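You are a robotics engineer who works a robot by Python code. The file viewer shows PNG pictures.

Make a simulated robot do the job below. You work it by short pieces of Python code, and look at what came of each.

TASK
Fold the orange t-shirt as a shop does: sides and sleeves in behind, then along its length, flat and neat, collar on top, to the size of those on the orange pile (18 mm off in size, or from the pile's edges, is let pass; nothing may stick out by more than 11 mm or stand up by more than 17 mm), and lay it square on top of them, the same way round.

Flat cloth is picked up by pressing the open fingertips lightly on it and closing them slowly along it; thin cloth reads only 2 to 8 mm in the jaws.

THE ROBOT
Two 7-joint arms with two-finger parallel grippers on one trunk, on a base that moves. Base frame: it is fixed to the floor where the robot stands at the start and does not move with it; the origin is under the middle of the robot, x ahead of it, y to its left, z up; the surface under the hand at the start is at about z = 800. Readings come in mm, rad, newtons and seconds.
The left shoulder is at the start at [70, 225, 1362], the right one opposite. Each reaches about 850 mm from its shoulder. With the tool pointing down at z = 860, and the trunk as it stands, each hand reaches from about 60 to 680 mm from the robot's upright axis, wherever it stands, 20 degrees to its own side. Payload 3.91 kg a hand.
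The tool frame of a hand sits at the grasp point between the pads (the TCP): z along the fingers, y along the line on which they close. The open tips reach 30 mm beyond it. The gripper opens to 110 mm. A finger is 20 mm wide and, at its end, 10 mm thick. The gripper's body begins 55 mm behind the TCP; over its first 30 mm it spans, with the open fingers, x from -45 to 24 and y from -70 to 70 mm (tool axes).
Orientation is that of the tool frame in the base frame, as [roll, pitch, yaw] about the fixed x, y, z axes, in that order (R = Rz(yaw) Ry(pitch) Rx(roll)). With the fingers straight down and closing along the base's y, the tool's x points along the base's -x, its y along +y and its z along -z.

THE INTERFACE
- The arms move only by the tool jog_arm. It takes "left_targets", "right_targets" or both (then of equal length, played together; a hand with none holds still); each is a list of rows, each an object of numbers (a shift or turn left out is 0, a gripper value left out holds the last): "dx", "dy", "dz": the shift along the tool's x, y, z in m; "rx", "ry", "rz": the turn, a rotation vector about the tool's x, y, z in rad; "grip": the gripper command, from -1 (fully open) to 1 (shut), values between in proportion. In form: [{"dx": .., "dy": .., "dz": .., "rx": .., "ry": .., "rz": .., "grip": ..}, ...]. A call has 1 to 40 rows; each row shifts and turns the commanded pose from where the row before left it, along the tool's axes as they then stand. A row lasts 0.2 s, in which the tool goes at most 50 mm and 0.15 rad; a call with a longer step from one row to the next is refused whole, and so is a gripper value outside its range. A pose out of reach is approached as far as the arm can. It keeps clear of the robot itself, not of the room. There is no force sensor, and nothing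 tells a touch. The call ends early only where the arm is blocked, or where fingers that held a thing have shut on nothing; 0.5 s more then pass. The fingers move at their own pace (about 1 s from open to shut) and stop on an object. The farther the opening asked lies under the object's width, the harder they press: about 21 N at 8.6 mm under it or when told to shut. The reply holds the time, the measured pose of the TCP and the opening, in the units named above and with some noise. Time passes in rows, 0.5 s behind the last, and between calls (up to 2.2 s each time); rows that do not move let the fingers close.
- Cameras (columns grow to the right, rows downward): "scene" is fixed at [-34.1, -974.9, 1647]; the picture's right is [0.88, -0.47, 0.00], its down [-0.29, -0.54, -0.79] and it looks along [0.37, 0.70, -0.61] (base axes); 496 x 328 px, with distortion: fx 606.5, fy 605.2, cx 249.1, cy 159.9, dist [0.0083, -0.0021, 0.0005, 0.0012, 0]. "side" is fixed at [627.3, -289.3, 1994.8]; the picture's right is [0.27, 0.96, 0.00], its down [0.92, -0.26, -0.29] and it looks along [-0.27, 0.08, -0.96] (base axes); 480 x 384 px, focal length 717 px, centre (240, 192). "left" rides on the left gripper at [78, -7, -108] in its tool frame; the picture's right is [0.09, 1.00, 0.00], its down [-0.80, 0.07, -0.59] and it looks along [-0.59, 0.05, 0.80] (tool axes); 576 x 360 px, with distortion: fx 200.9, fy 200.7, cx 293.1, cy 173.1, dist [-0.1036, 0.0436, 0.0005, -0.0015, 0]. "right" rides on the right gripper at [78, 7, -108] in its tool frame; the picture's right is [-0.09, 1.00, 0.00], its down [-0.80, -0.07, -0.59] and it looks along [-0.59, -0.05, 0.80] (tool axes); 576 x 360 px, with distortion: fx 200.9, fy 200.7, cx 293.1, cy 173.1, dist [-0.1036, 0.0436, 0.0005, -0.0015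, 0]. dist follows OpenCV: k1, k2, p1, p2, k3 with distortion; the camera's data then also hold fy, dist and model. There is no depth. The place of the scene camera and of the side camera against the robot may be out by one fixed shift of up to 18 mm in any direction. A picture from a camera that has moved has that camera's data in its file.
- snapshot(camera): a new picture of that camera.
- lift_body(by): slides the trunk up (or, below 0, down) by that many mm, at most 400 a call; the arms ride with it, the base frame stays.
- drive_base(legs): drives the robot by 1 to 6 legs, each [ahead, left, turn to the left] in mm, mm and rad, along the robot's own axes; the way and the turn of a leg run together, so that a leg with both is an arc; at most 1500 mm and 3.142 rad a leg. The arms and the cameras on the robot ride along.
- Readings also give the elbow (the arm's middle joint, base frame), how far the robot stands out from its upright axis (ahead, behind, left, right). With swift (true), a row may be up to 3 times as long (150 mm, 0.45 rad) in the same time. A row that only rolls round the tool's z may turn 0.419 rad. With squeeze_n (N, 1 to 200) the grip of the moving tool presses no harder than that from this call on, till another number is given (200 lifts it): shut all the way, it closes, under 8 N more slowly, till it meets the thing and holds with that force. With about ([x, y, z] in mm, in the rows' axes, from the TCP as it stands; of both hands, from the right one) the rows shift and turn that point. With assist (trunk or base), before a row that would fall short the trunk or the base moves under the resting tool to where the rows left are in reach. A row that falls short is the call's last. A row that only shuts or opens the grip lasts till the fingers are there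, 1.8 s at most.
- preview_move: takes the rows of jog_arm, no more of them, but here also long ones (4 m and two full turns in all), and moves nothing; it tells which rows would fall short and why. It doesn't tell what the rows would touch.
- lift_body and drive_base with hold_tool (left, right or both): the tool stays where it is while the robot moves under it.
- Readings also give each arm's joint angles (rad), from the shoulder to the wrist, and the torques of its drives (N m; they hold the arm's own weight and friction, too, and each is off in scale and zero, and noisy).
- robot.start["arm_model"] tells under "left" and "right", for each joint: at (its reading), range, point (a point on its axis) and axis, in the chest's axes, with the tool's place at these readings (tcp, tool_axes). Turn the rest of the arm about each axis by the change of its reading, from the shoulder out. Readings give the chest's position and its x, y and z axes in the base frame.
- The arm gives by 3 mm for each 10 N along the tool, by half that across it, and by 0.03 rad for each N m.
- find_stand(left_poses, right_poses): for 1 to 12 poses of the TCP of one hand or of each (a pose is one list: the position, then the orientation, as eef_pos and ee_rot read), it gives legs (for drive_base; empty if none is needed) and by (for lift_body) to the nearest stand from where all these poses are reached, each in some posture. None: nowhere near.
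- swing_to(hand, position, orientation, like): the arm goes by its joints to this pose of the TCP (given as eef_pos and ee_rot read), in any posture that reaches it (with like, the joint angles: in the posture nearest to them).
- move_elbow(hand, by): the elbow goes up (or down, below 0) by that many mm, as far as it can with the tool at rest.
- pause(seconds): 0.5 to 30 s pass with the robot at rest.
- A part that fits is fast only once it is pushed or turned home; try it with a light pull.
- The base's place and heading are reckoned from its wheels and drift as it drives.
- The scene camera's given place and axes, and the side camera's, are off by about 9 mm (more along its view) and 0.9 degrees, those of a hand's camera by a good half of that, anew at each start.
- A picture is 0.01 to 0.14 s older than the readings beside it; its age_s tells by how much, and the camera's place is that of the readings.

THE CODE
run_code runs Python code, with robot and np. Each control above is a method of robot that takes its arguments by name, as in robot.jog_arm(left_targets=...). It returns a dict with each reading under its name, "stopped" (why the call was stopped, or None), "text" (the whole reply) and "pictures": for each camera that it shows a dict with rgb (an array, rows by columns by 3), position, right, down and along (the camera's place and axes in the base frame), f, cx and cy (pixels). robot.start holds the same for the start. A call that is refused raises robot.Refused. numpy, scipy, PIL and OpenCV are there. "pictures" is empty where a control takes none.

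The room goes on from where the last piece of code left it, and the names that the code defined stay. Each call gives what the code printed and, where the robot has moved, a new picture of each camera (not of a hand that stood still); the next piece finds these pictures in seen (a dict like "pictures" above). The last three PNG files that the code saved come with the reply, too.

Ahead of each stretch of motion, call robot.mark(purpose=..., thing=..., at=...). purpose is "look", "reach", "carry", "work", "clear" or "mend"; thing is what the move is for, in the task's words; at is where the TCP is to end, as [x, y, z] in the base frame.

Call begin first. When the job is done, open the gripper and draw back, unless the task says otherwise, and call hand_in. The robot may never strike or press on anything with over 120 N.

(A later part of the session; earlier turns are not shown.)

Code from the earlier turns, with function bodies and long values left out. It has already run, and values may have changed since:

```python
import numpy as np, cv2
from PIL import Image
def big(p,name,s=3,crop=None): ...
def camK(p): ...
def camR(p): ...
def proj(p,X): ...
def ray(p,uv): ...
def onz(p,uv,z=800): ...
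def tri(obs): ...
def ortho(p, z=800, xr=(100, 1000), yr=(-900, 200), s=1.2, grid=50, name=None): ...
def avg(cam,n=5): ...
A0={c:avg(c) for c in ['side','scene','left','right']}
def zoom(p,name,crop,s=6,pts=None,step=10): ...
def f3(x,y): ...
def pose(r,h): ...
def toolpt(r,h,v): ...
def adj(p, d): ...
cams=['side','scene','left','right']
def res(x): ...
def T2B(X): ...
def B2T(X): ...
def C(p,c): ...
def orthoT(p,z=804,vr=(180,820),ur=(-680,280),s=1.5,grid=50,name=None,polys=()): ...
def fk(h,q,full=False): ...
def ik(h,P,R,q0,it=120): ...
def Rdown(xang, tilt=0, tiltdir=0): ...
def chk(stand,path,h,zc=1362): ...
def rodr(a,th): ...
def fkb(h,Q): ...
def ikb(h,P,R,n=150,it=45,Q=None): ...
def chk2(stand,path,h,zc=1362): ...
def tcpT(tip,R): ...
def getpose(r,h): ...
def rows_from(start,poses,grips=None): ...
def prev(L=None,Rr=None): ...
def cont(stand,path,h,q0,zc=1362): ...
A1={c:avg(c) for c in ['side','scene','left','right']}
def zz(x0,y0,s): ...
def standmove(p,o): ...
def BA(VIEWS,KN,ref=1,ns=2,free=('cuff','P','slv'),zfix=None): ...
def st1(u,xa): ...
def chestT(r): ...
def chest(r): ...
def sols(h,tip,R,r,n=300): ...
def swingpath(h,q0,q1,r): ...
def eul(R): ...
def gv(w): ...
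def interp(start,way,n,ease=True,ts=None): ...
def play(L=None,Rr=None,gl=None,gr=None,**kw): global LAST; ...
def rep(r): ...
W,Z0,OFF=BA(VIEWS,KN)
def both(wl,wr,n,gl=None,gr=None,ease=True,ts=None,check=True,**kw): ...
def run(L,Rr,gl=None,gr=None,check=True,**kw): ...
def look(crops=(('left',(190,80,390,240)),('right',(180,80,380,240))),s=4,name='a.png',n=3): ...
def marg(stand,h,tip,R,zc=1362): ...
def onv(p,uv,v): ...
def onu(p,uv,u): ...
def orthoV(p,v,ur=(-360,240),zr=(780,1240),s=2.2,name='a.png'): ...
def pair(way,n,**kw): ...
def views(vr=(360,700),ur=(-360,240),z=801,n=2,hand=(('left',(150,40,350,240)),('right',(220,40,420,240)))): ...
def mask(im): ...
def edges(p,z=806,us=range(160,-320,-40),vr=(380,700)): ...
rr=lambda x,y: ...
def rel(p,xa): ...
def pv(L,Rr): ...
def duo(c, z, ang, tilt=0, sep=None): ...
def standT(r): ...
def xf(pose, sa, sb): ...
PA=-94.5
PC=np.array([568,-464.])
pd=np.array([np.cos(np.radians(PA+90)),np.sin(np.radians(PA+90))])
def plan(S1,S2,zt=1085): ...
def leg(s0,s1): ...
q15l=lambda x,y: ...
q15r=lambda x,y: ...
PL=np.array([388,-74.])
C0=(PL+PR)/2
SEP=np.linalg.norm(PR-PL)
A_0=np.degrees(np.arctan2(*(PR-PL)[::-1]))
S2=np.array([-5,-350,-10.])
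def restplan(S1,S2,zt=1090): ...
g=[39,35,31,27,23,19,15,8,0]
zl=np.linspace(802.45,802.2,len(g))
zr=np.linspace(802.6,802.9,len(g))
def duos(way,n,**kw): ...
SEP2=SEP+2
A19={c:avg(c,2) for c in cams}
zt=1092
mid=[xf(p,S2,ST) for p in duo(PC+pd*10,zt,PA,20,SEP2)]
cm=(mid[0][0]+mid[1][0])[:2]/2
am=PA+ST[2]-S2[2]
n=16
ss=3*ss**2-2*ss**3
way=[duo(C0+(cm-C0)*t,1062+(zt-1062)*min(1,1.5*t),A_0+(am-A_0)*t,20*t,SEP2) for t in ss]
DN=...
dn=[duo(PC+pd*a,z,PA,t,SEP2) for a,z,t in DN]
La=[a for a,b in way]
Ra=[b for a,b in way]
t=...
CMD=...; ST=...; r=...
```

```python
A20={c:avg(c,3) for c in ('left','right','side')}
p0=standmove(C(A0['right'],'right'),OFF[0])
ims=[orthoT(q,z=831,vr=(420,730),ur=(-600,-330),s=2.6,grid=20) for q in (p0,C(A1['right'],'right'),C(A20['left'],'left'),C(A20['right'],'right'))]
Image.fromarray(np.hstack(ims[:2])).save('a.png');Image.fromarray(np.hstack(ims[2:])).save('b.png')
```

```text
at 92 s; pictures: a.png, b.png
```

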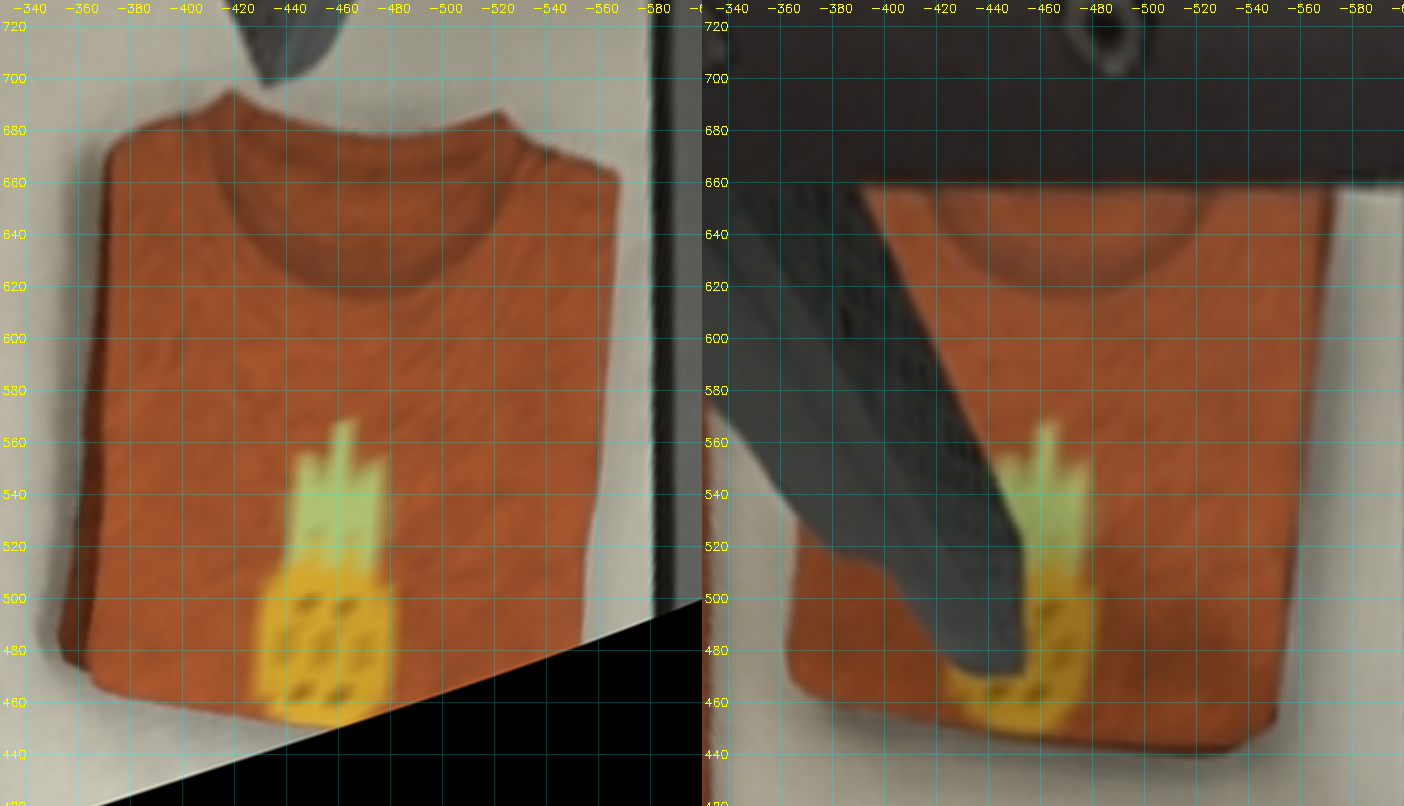

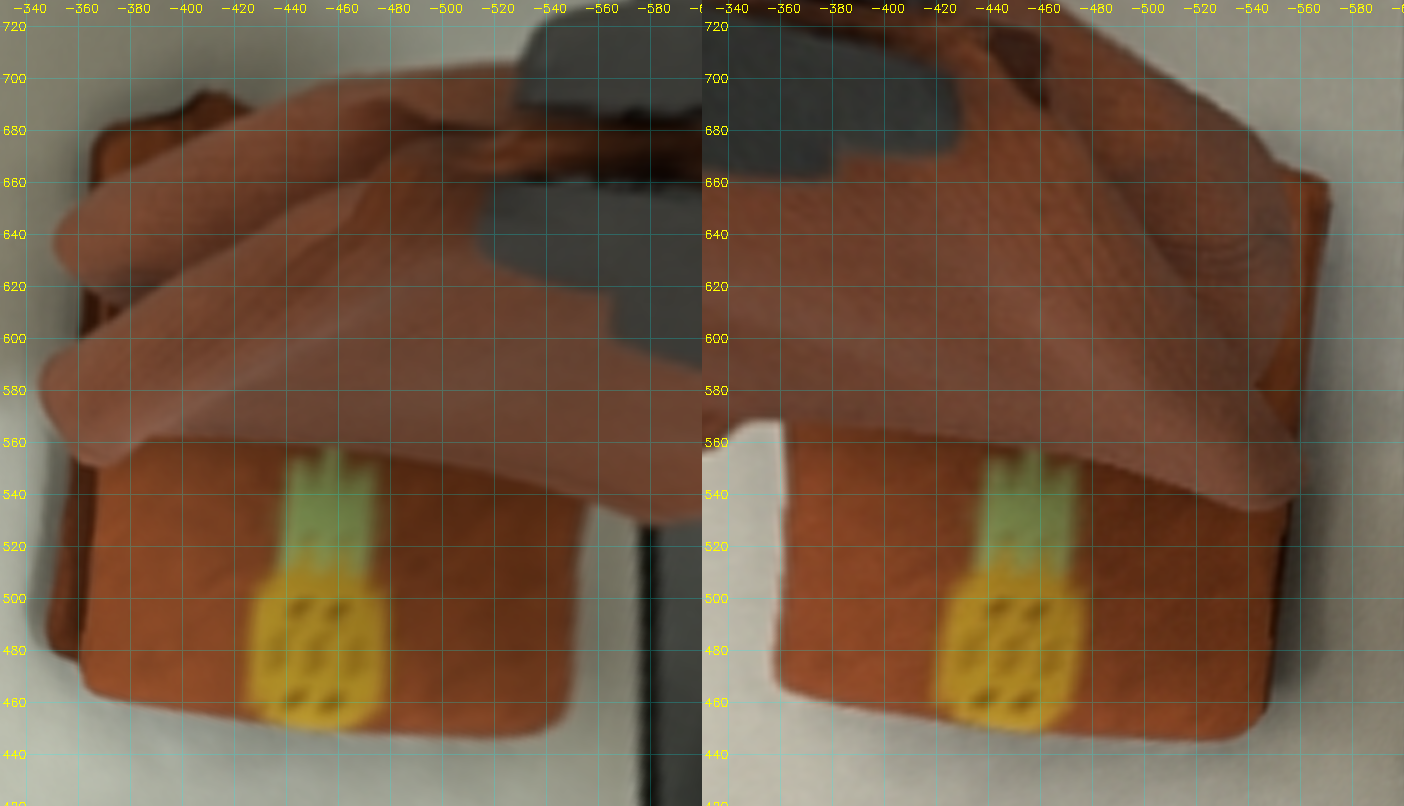

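```python
PC=np.array([570,-459.5])
def lay(DN,n,**kw): return duos([(PC+pd*a,z,PA,t,SEP2) for a,z,t in DN],n,**kw)
robot.mark(purpose='carry',thing='folded orange t-shirt, onto the orange pile',at=T2B(tcpT(*duo(PC-pd*109,848,PA,58,SEP2)[0])).tolist())
P1=[duo(PC+pd*a,z,PA,t,SEP2) for a,z,t in ((90,1090,28),(152,1078,33))]
L1=interp(CMD['left'],[a for a,b in P1],11,2);R1_=interp(CMD['right'],[b for a,b in P1],11,2)
P2=[duo(PC+pd*a,z,PA,t,SEP2) for a,z,t in ((140,1050,35),(90,1027,37),(40,1000,40),(-5,966,44))]
L2=interp(L1[-1],[a for a,b in P2],16);R2_=interp(R1_[-1],[b for a,b in P2],16)
r=run(L1+L2,R1_+R2_)
def handviews(n=2,crop=(100,10,480,240),name='a.png'):
    A={c:avg(c,n) for c in ('left','right','side')};x0,y0,x1,y1=crop
    Image.fromarray(np.vstack([cv2.resize(A[c]['rgb'][y0:y1,x0:x1],None,fx=3.2,fy=3.2,interpolation=cv2.INTER_CUBIC) for c in ('left','right')])).save(name)
    return A
A21=handviews();zoom(A21['side'],'b.png',(0,190,120,384),5)
```

```text
left [ 571.2 -375.8  966.1] err [-0.5 -2.2  0.1] [-0.1  0.2 -0. ] w 6.7 tq [25.43, 0.33, 6.46, -0.57, -0.16, -1.05, 0.02]
right [ 557.2 -546.4  965.9] err [-1.1 -1.8 -0.1] [0.3 0.1 0. ] w 5.2 tq [14.44, 0.3, 7.61, -0.49, 0.69, -0.64, 0.06]
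at 98 s; pictures: scene, right, left, side, a.png, b.png
```

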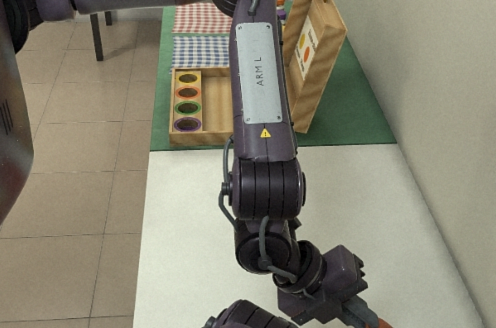

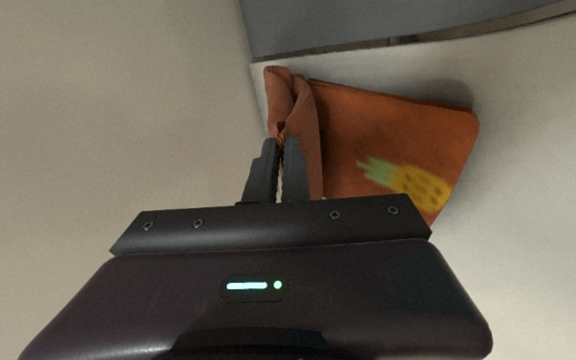

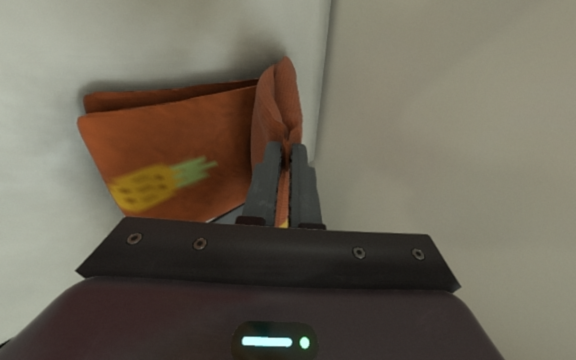

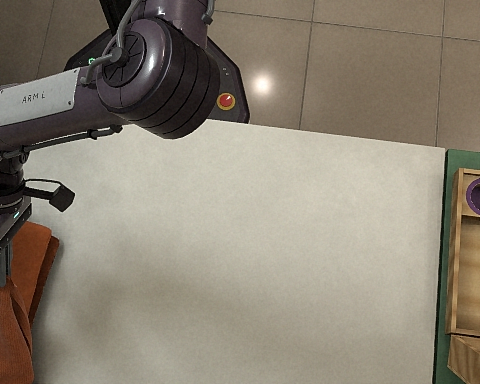

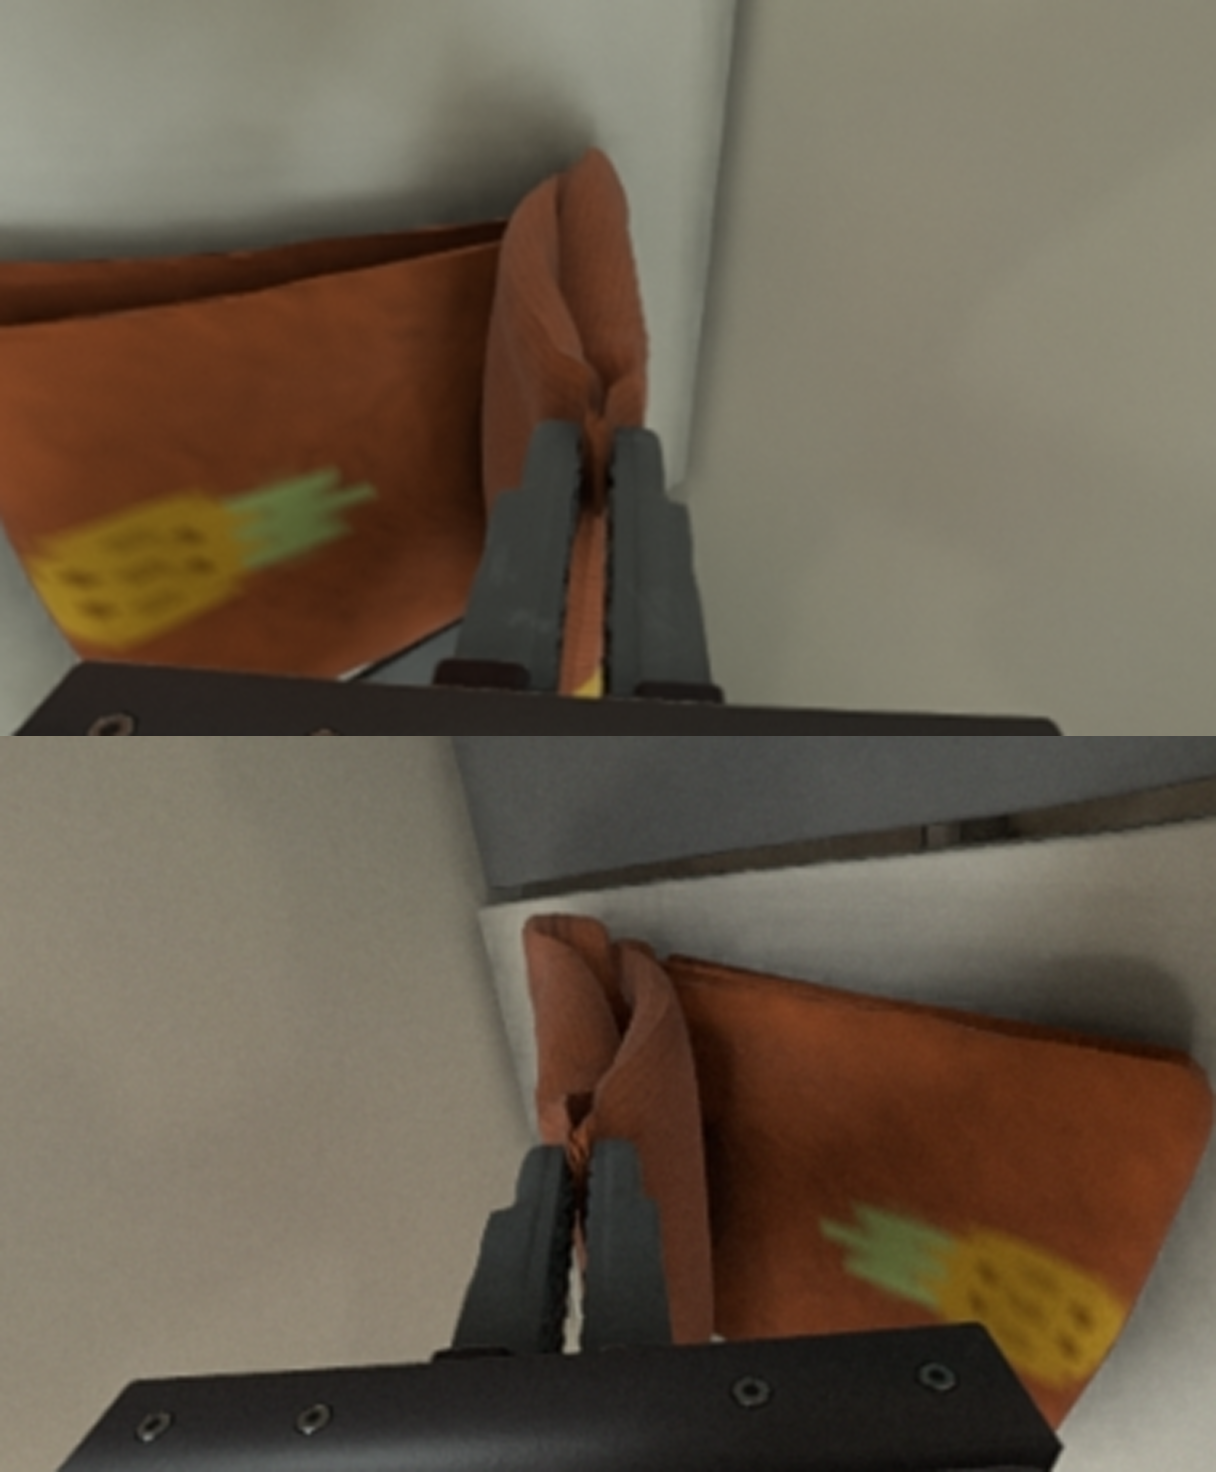

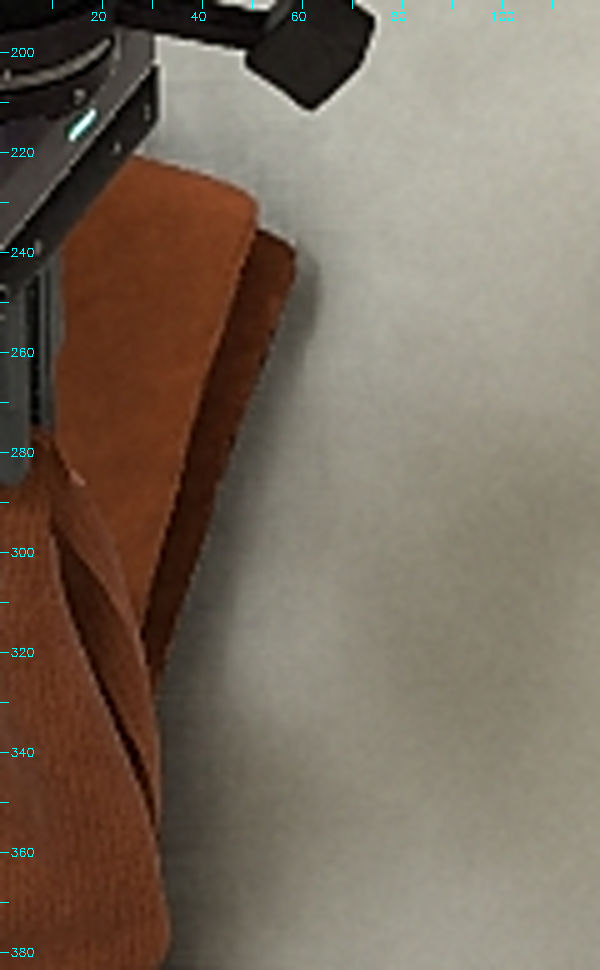

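```python
r=lay(((-50,922,49),(-82,880,54),(-101,852,58)),14)
A22=handviews(crop=(120,30,460,240));zoom(A22['side'],'b.png',(0,190,120,384),5)
Image.fromarray(np.hstack([orthoT(C(A22[c],c),z=840,vr=(420,730),ur=(-600,-330),s=2.6,grid=20) for c in ('left','right')])).save('c.png')
```

```text
left [ 475.3 -367.8  852.7] err [-0.8 -1.7  0.7] [ 0.1 -0.1 -0. ] w 6.7 tq [19.34, -2.02, 4.55, 1.62, -0.17, -1.14, 0.11]
right [ 461.8 -539.2  852.2] err [-0.8 -2.1  0.2] [ 0.4 -0.4  0. ] w 5.2 tq [10.89, 1.32, 3.28, 1.88, 0.96, -0.25, 0.02]
at 102 s; pictures: scene, right, left, side, a.png, b.png, c.png
```

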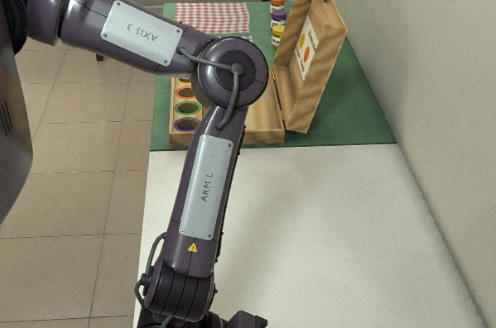

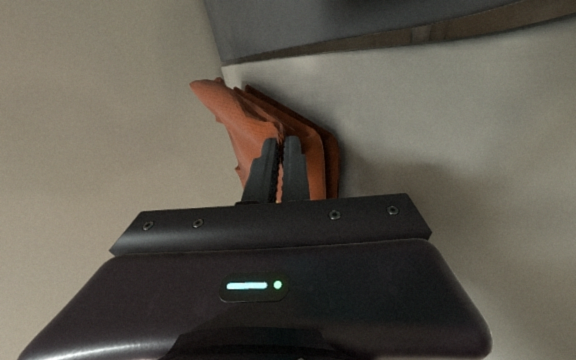

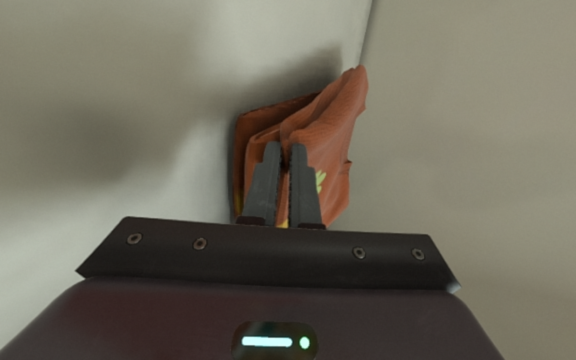

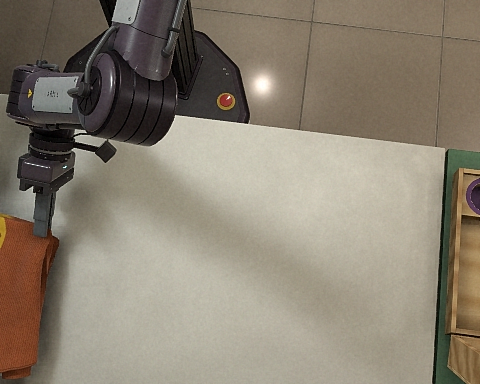

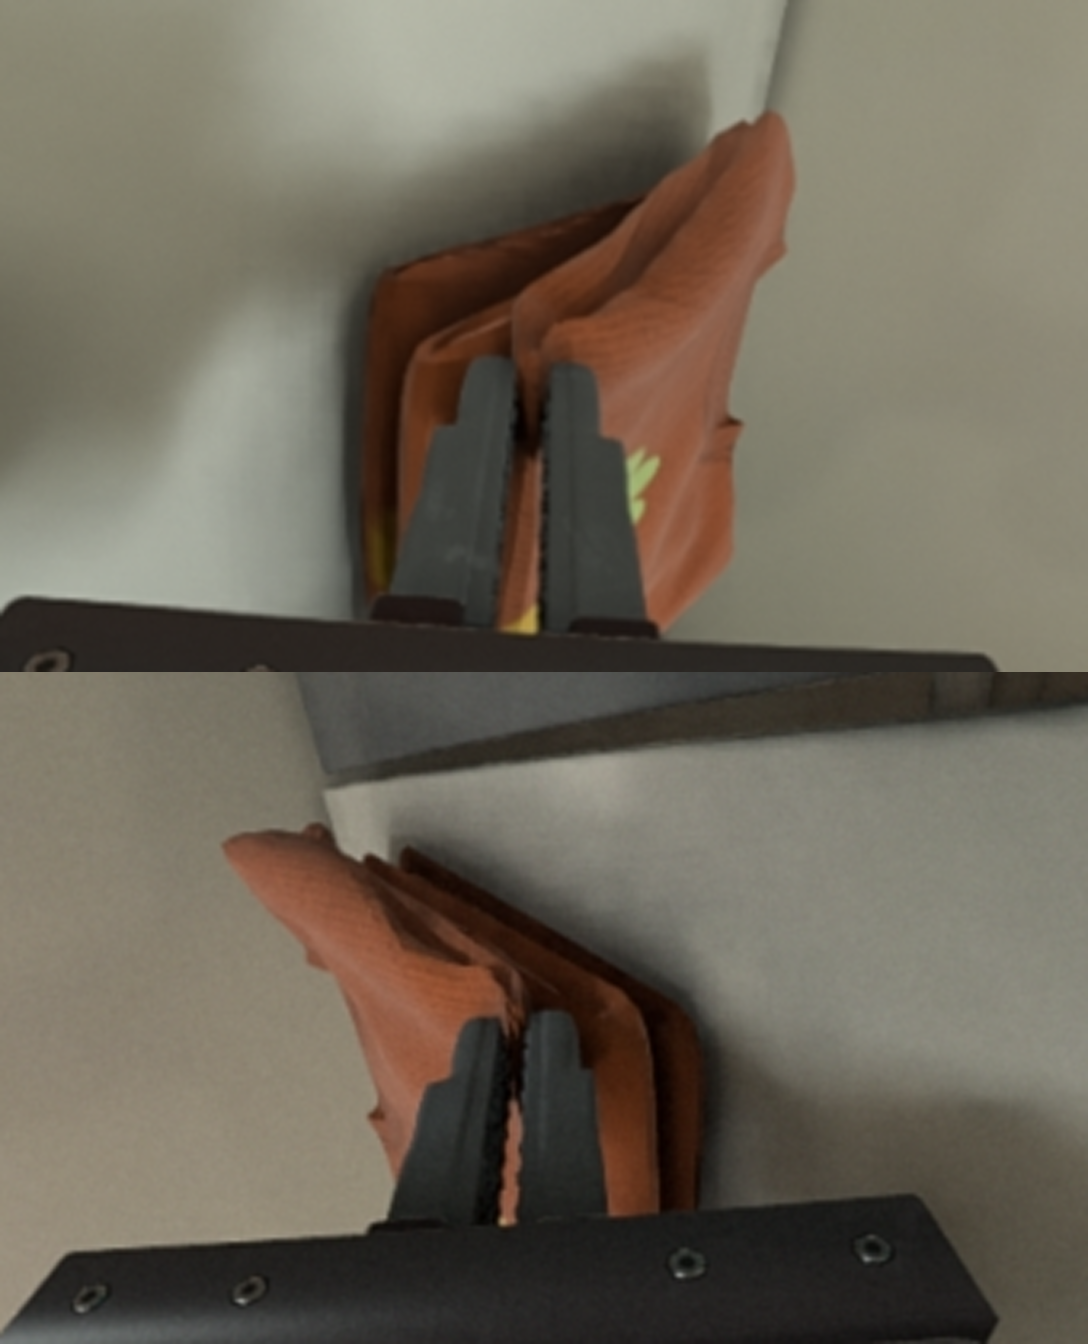

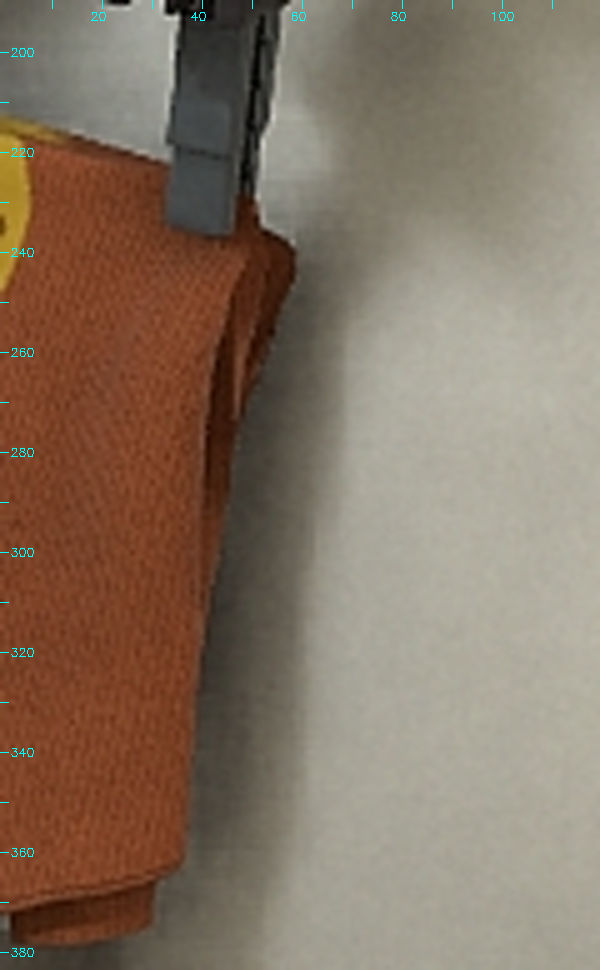

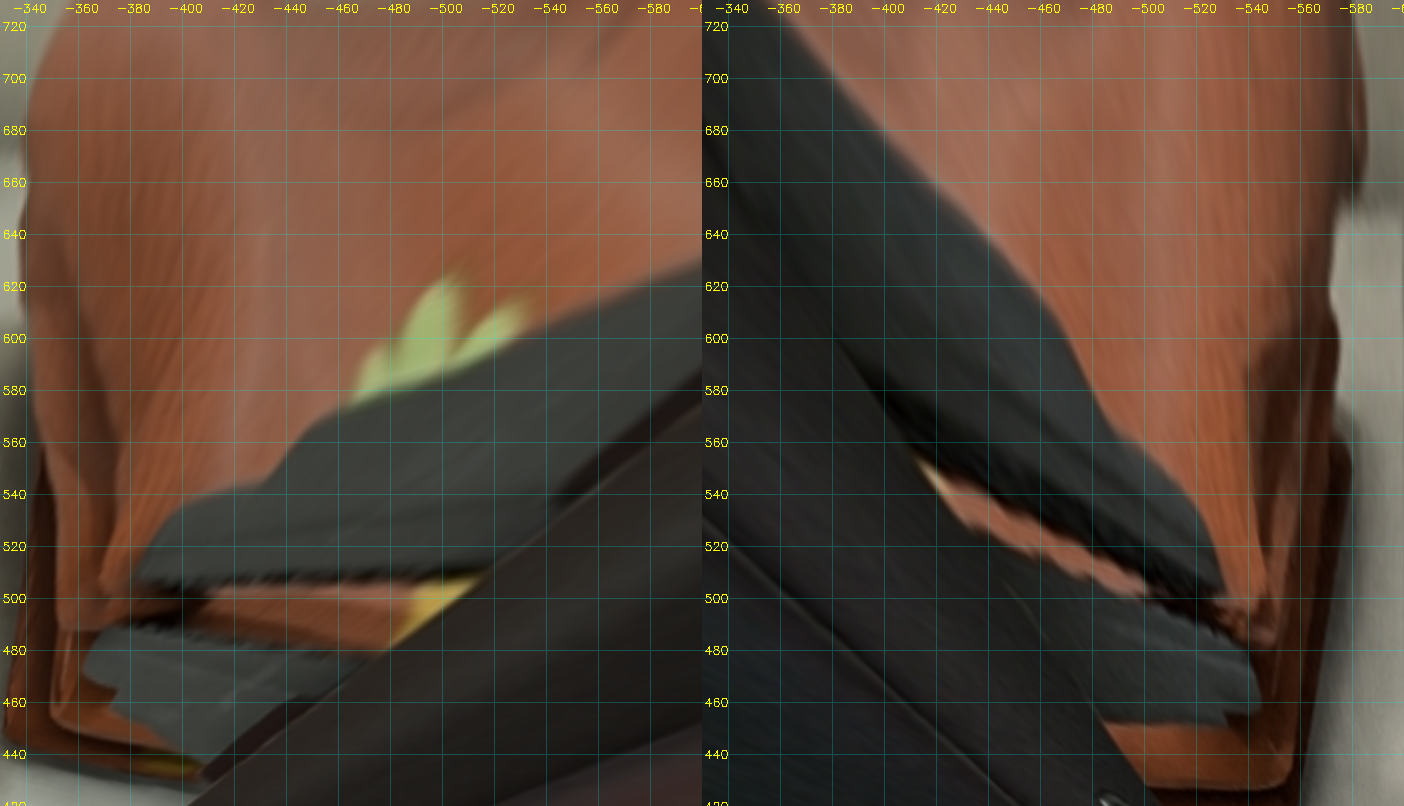

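```python
A22={c:avg(c,5) for c in ('left','right','side')}
zoom(A22['left'],'a.png',(260,55,380,235),8);zoom(A22['right'],'b.png',(180,65,310,210),8);zoom(A22['side'],'c.png',(0,300,60,384),10)
```

```text
at 102 s; pictures: a.png, b.png, c.png
```

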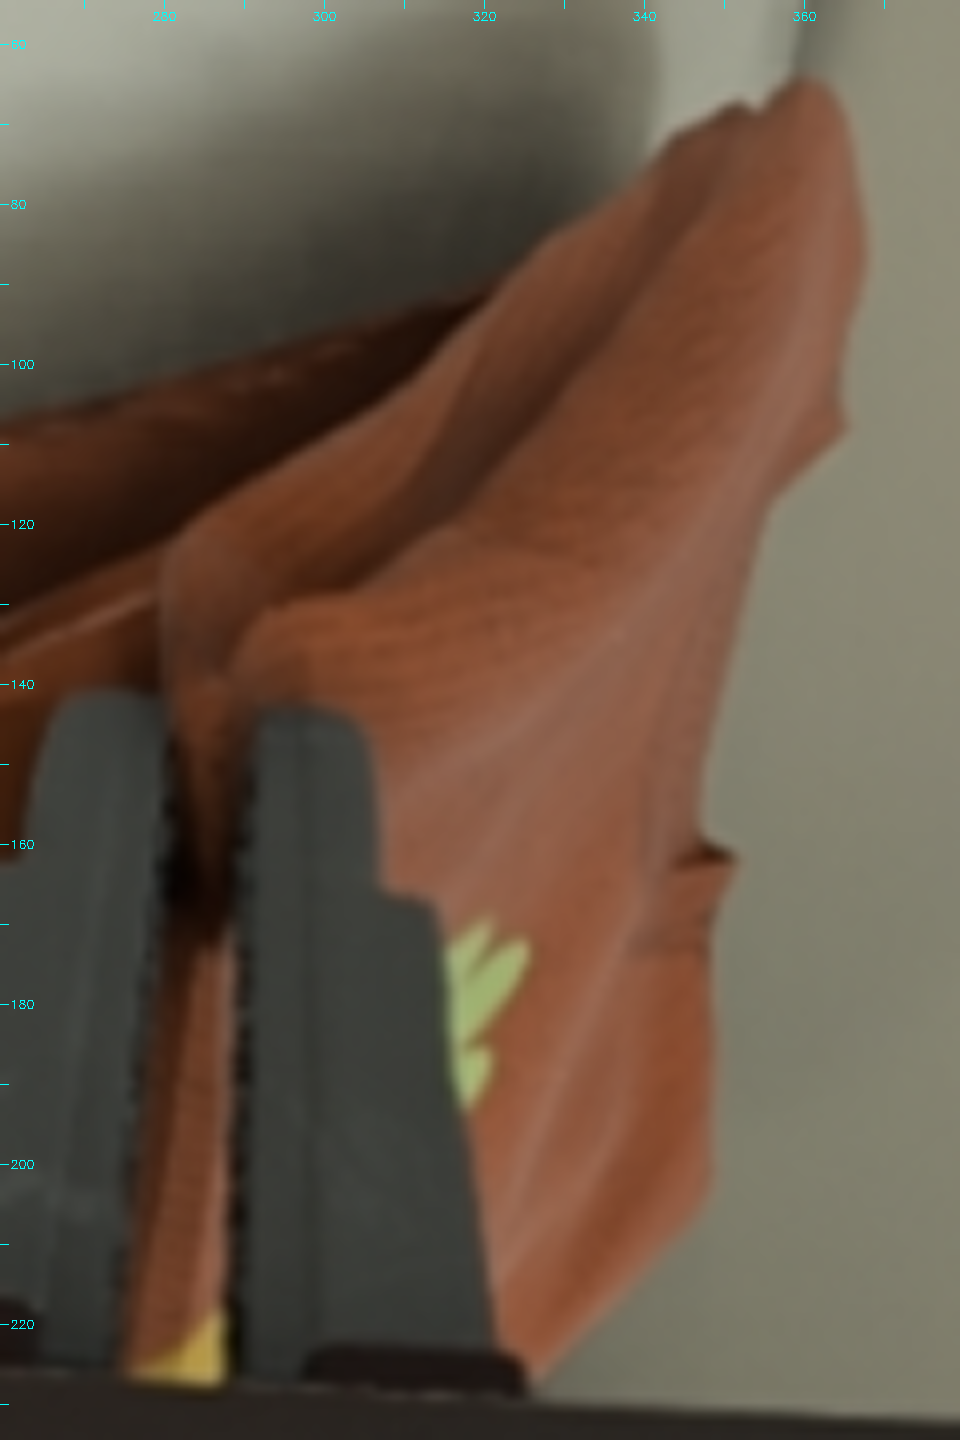

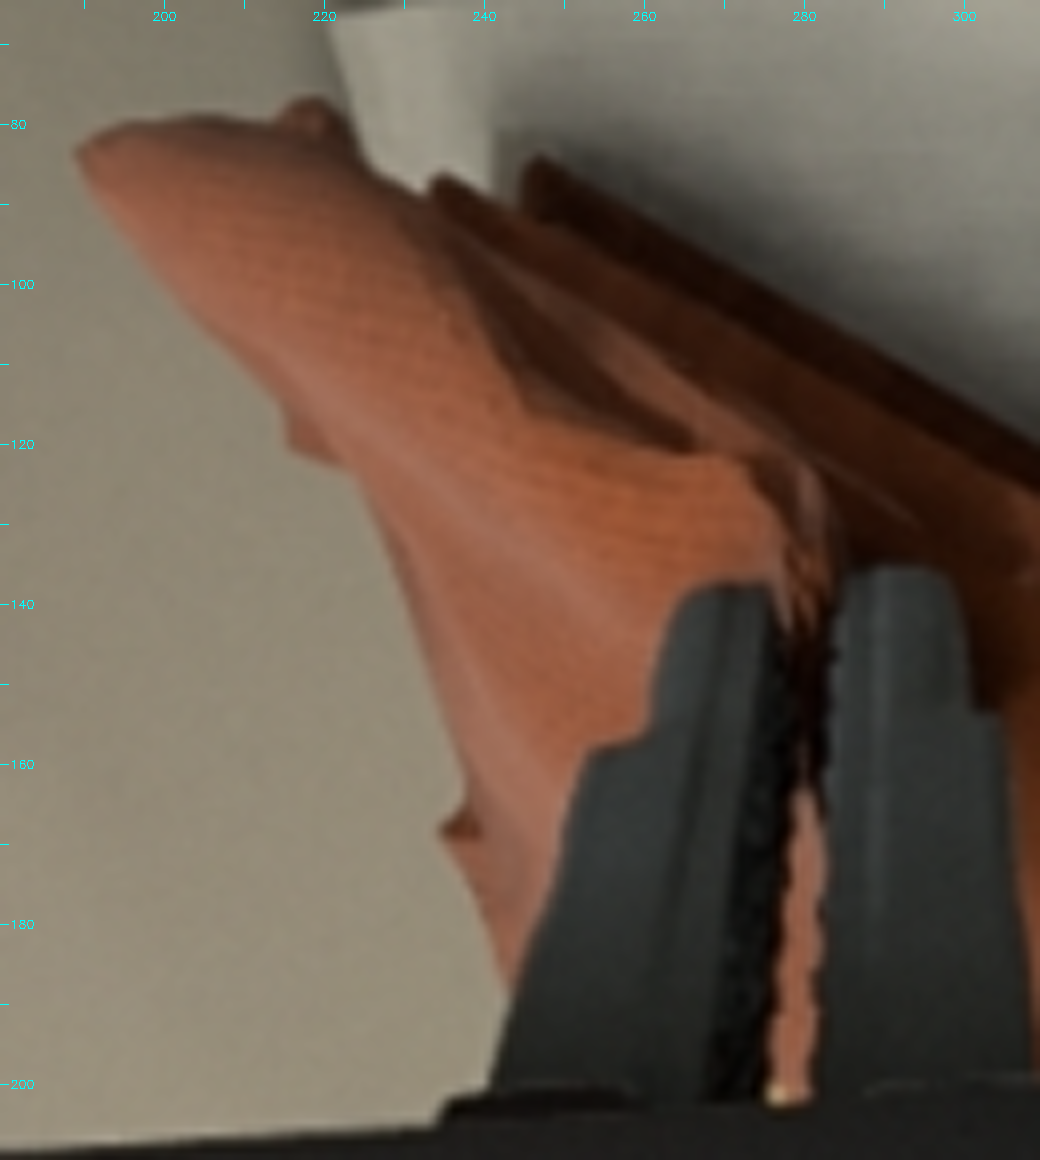

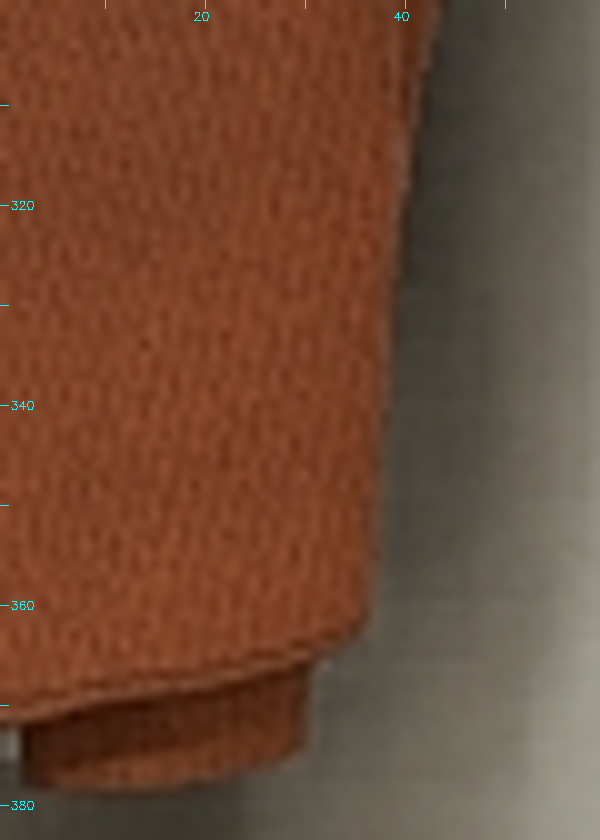

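```python
def Cs(p):
    q=C(p,'side');q=dict(q);q['position']=q['position']+T2B([-1,4,0]);return q
pq=np.array([-pd[1],pd[0]])   # to the pile's left
def PF(Xt): Xt=np.atleast_2d(Xt);return np.c_[(Xt[:,:2]-PC)@pd,(Xt[:,:2]-PC)@pq,Xt[:,2]].round(1)
la=zz(260,55,8);ra=zz(180,65,8);sa=zz(0,300,10)
pl_,pr_,ps_=C(A22['left'],'left'),C(A22['right'],'right'),Cs(A22['side'])
for nm,o in dict(colL=[(pl_,la(850,432)),(pr_,ra(438,832))],colR=[(pl_,la(740,857)),(pr_,ra(288,442))],shL=[(pl_,la(808,76)),(ps_,sa(366,628))],hemL=[(pl_,la(738,102)),(ps_,sa(303,748))],
   shR=[(pl_,la(712,1190)),(pr_,ra(76,154))]).items():
    X,e=tri(o);print(nm,PF(B2T(X)),e)
for z in (835,845,855): print(z,PF(B2T(onz(ps_,[sa(366,628),sa(303,748),sa(130,793),sa(20,770),sa(400,200),(44,280)],z))).tolist())
print('pile outline',PF(np.array([[470-1,-364+4,0],[670-1,-372+4,0],[695-1,-418+4,0],[688-1,-522+4,0],[662-1,-568+4,0],[455-1,-551+4,0],[449-1,-455+4,0]])).tolist())
```

```text
colL [[137.1  61.3 857.8]] [array([-0.4, -0.1]), array([-0.3,  0.1])]
colR [[140.  -46.5 861.7]] [array([-0.1, -0. ]), array([-0.1,  0. ])]
shL [[ 96.1 129.7 842.2]] [array([0. , 0.2]), array([0.1, 0. ])]
hemL [[116.2 120.8 825.3]] [array([0. , 0.3]), array([0.3, 0.1])]
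shR [[ 104.  -118.7  886.4]] [array([-0.1, -0. ]), array([-0.2,  0. ])]
835 [[96.3, 127.4, 835.0], [115.8, 123.0, 835.0], [128.1, 98.7, 835.0], [128.4, 81.0, 835.0], [31.6, 113.7, 835.0], [-30.5, 102.7, 835.0]]
845 [[96.1, 130.2, 845.0], [115.4, 125.9, 845.0], [127.6, 101.8, 845.0], [127.9, 84.2, 845.0], [31.9, 116.6, 845.0], [-29.6, 105.7, 845.0]]
855 [[95.8, 133.0, 855.0], [115.0, 128.7, 855.0], [127.1, 104.8, 855.0], [127.4, 87.4, 855.0], [32.3, 119.6, 855.0], [-28.7, 108.8, 855.0]]
pile outline [[-108.5, 91.3, 0.0], [91.5, 99.0, 0.0], [120.0, 55.1, 0.0], [121.2, -49.1, 0.0], [98.9, -97.0, 0.0], [-108.8, -96.3, 0.0], [-122.3, -1.1, 0.0]]
at 102 s; pictures: none, as the robot has not moved
```

```python
S3=np.array([-10,-45,0.])
upw=[duo(PC+pd*a,z,PA,t,SEP2) for a,z,t in ((-75,900,52),(-35,985,42),(-10,1092,28))]
La=interp(CMD['left'],[a for a,b in upw],14);Ra=interp(CMD['right'],[b for a,b in upw],14)
dn=[duo(c,z,-88,t,SEP2) for c,z,t in (((600,10),1075,30),((600,50),1030,32),((545,60),985,34),((480,60),935,36),((415,60),878,40),((365,60),835,43),((345,60),820,44))]
pv(La+[xf(a,S3,ST) for a,b in dn],Ra+[xf(b,S3,ST) for a,b in dn])
```

```text
every row is in reach
at 102 s; pictures: scene, side
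```

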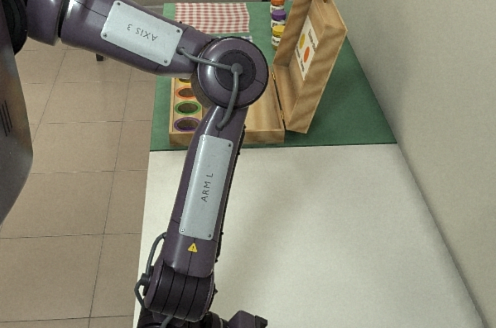

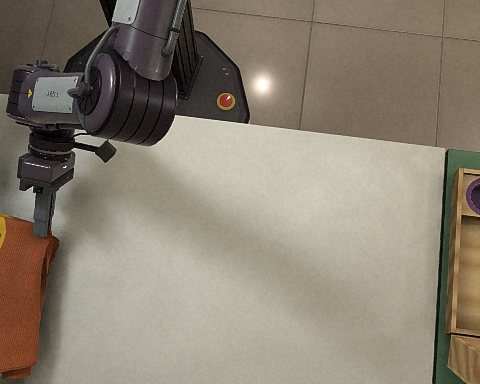

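```python
robot.mark(purpose='mend',thing='orange t-shirt: its side folds rolled open, back to the table to refold',at=T2B(tcpT(*dn[-1][0])).tolist())
r=run(La,Ra)
r=robot.drive_base(legs=[leg(ST,S3)]);LAST=r;print(r['stopped'])
ST=standT(r);print(ST);CMD={h:getpose(r,h) for h in CMD};rep(r)
dn=[duo(c,z,-88,t,SEP2) for c,z,t in (((600,10),1075,30),((595,52),1032,32),((545,60),985,34),((480,60),935,36),((415,60),878,40),((365,60),835,43),((345,60),819,44))]
r=both([a for a,b in dn],[b for a,b in dn],22)
```

```text
left [ 566.1 -376.  1093. ] err [-0.7 -2.8  1. ] [-0.  -0.1 -0.1] w 6.3 tq [24.25, 0.11, 7.21, -1.13, 0.0, -0.97, 0.08]
right [ 552.  -546.9 1092.4] err [-1.3 -2.6  0.4] [ 0.2 -0.2 -0.2] w 4.8 tq [15.11, 1.15, 7.88, 0.37, 0.55, -0.6, -0.01]
None
[ -6.54974575 -52.89915718  -0.44963584]
left [ 558.    19.5 1092.4] err [0. 0. 0.] [0. 0. 0.] w 6.3 tq [25.07, 0.29, 7.53, -1.52, 0.02, -0.86, 0.06]
right [ 573.3 -150.8 1092.1] err [0. 0. 0.] [0. 0. 0.] w 4.8 tq [16.12, 0.89, 7.33, 0.09, 0.47, -0.59, -0.05]
left [342.8 143.8 818.3] err [ 0.8 -1.9 -0.7] [-0.3 -0.3 -0.2] w 6.3 tq [9.66, 3.16, 2.91, 3.39, 0.89, -0.05, 0.11]
right [348.1 -27.3 818.6] err [ 0.1 -1.6 -0.4] [-0.2  0.1 -0.1] w 4.8 tq [9.04, -3.4, 5.26, 3.05, -0.06, -0.71, -0.01]
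at 114 s; pictures: scene, right, left, side
```

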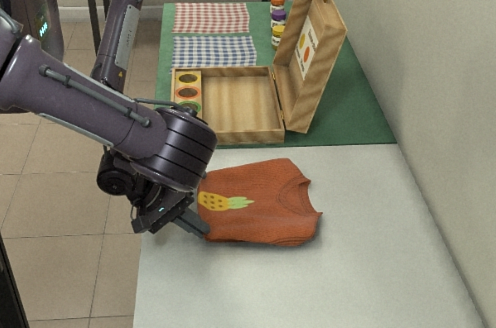

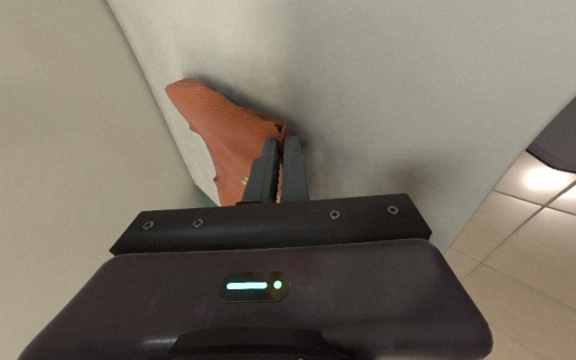

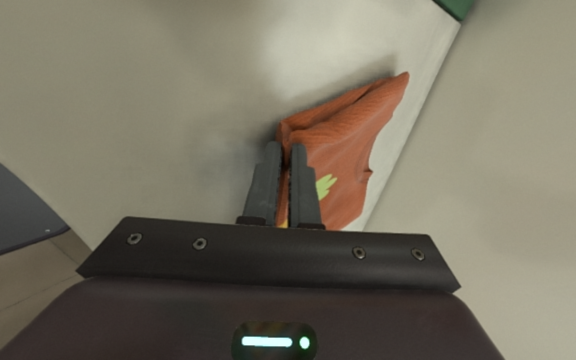

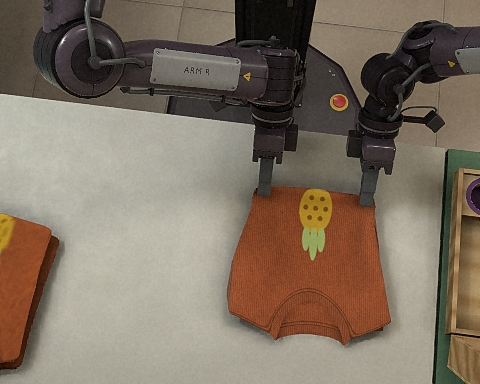

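```python
A23={c:avg(c,3) for c in cams}
zoom(A23['side'],'a.png',(210,175,410,360),6);zoom(A23['scene'],'b.png',(185,145,335,260),8)
pS=C(A23['side'],'side');pC=C(A23['scene'],'scene')
```

```text
at 114 s; pictures: a.png, b.png
```

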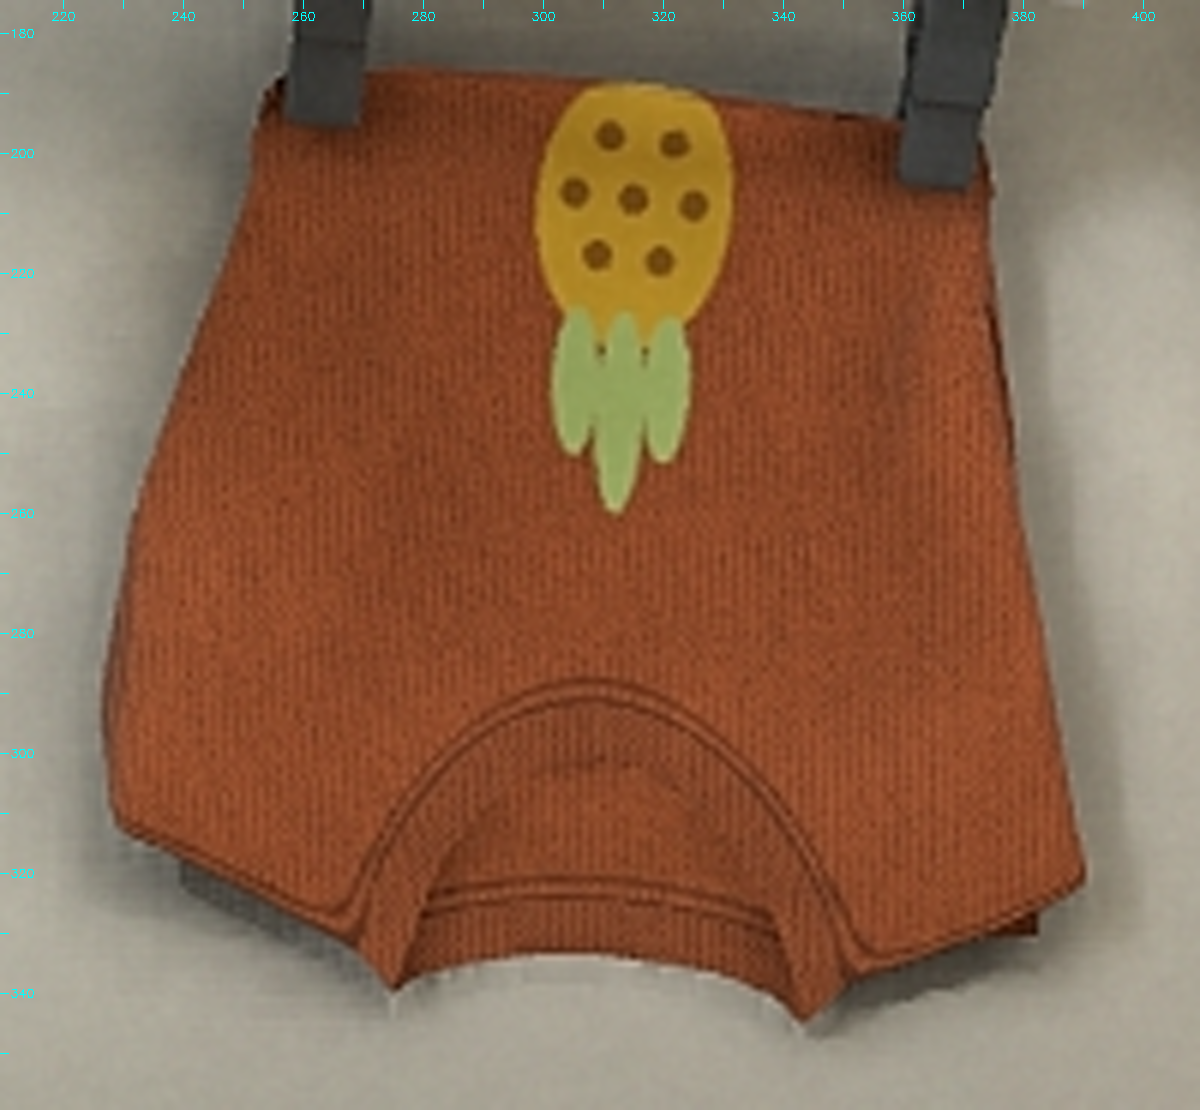

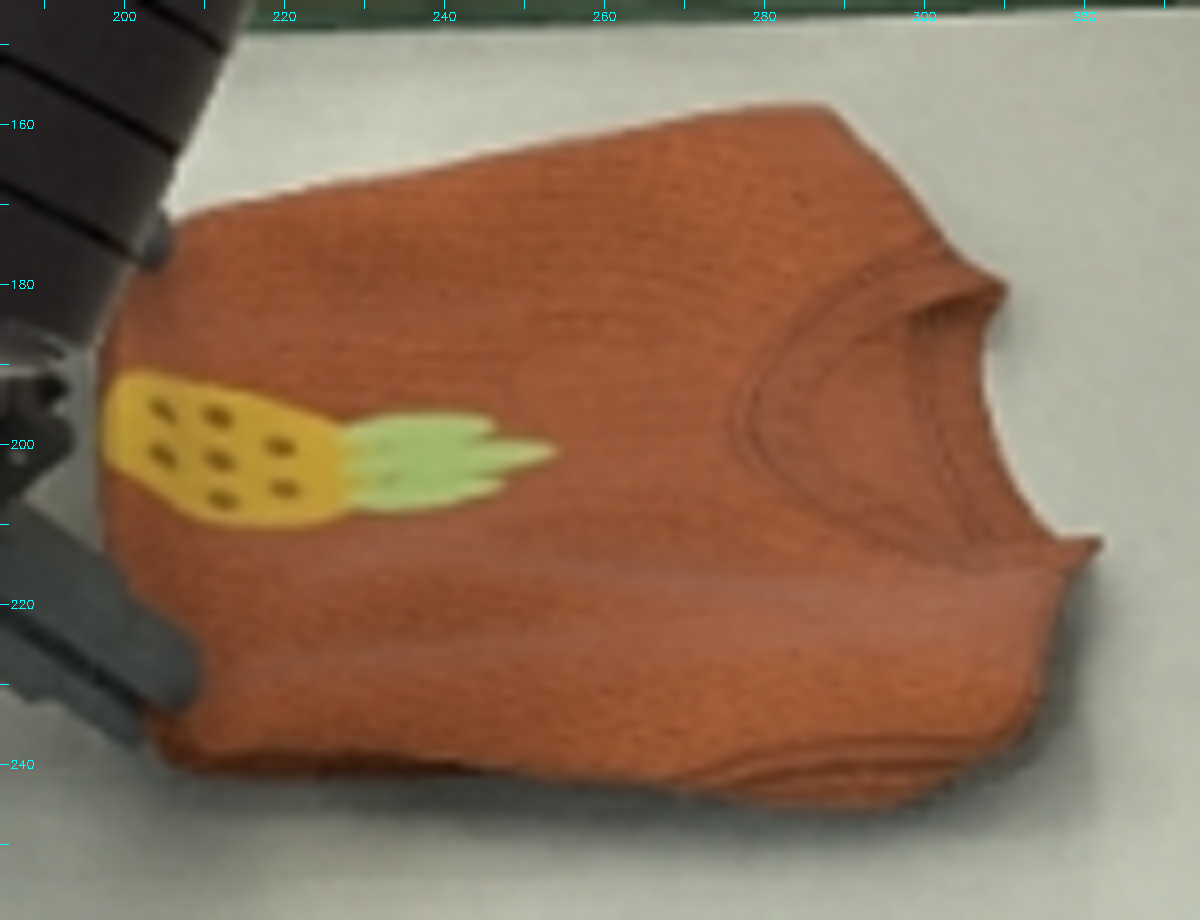

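```python
sa=zz(210,175,6);ca=zz(185,145,8)
for nm,s_,c_ in (('colF',sa(396,989),ca(1104,541)),('colN',sa(806,1023),ca(1010,287)),('shF',sa(118,822),ca(1025,725)),('shN',sa(1087,880),ca(832,108)),('neckF',sa(360,948),ca(1064,582)),('leaf',sa(614,513),ca(558,452)),('dot',sa(633,199),ca(219,460)),('seam',sa(107,715),ca(880,762))):
    X,e=tri([(pS,s_),(pC,c_)]);print(nm,B2T(X).round(1),np.round(e,1).tolist())
print('hemF shadow',B2T(onz(pS,sa(180,885),801)).round(),'hemN',B2T(onz(pS,sa(1040,933),806)).round())
for h,px in (('right',sa(324,124)),('left',sa(934,186))):
    R=CMD[h][1];y=R[:,1]*np.sign(R[2,1]);P=getpose(LAST,h)[0]+y*(LAST[h+'_grip_width']/2+8)
    print(h,P.round(1),(P-B2T(onz(pS,px,P[2])[0])).round(1))
```

```text
colF [590.2  23.  812. ] [[-0.1, 0.3], [-0.2, -0.1]]
colN [583.6 133.3 807.4] [[-0.0, 0.0], [-0.0, -0.0]]
shF [557.  -56.3 824.6] [[0.1, -0.1], [0.1, 0.0]]
shN [539.5 201.6 820.6] [[-0.6, 1.5], [-1.1, -0.3]]
neckF [579.5  12.5 807.5] [[0.1, -0.3], [0.3, 0.1]]
leaf [453.4  67.1 810.2] [[0.0, -0.0], [0.0, 0.0]]
dot [364.8  62.4 815.3] [[0.1, -0.2], [0.2, 0.1]]
seam [524.8 -62.4 818.5] [[1.0, -2.2], [2.0, 0.5]]
hemF shadow [[569. -38. 801.]] hemN [[551. 194. 806.]]
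right [355.6 -27.  825.8] [-2.6 -0.8  0. ]
left [350.9 144.1 826.1] [-2.3  0.1  0. ]
at 114 s; pictures: none, as the robot has not moved
```

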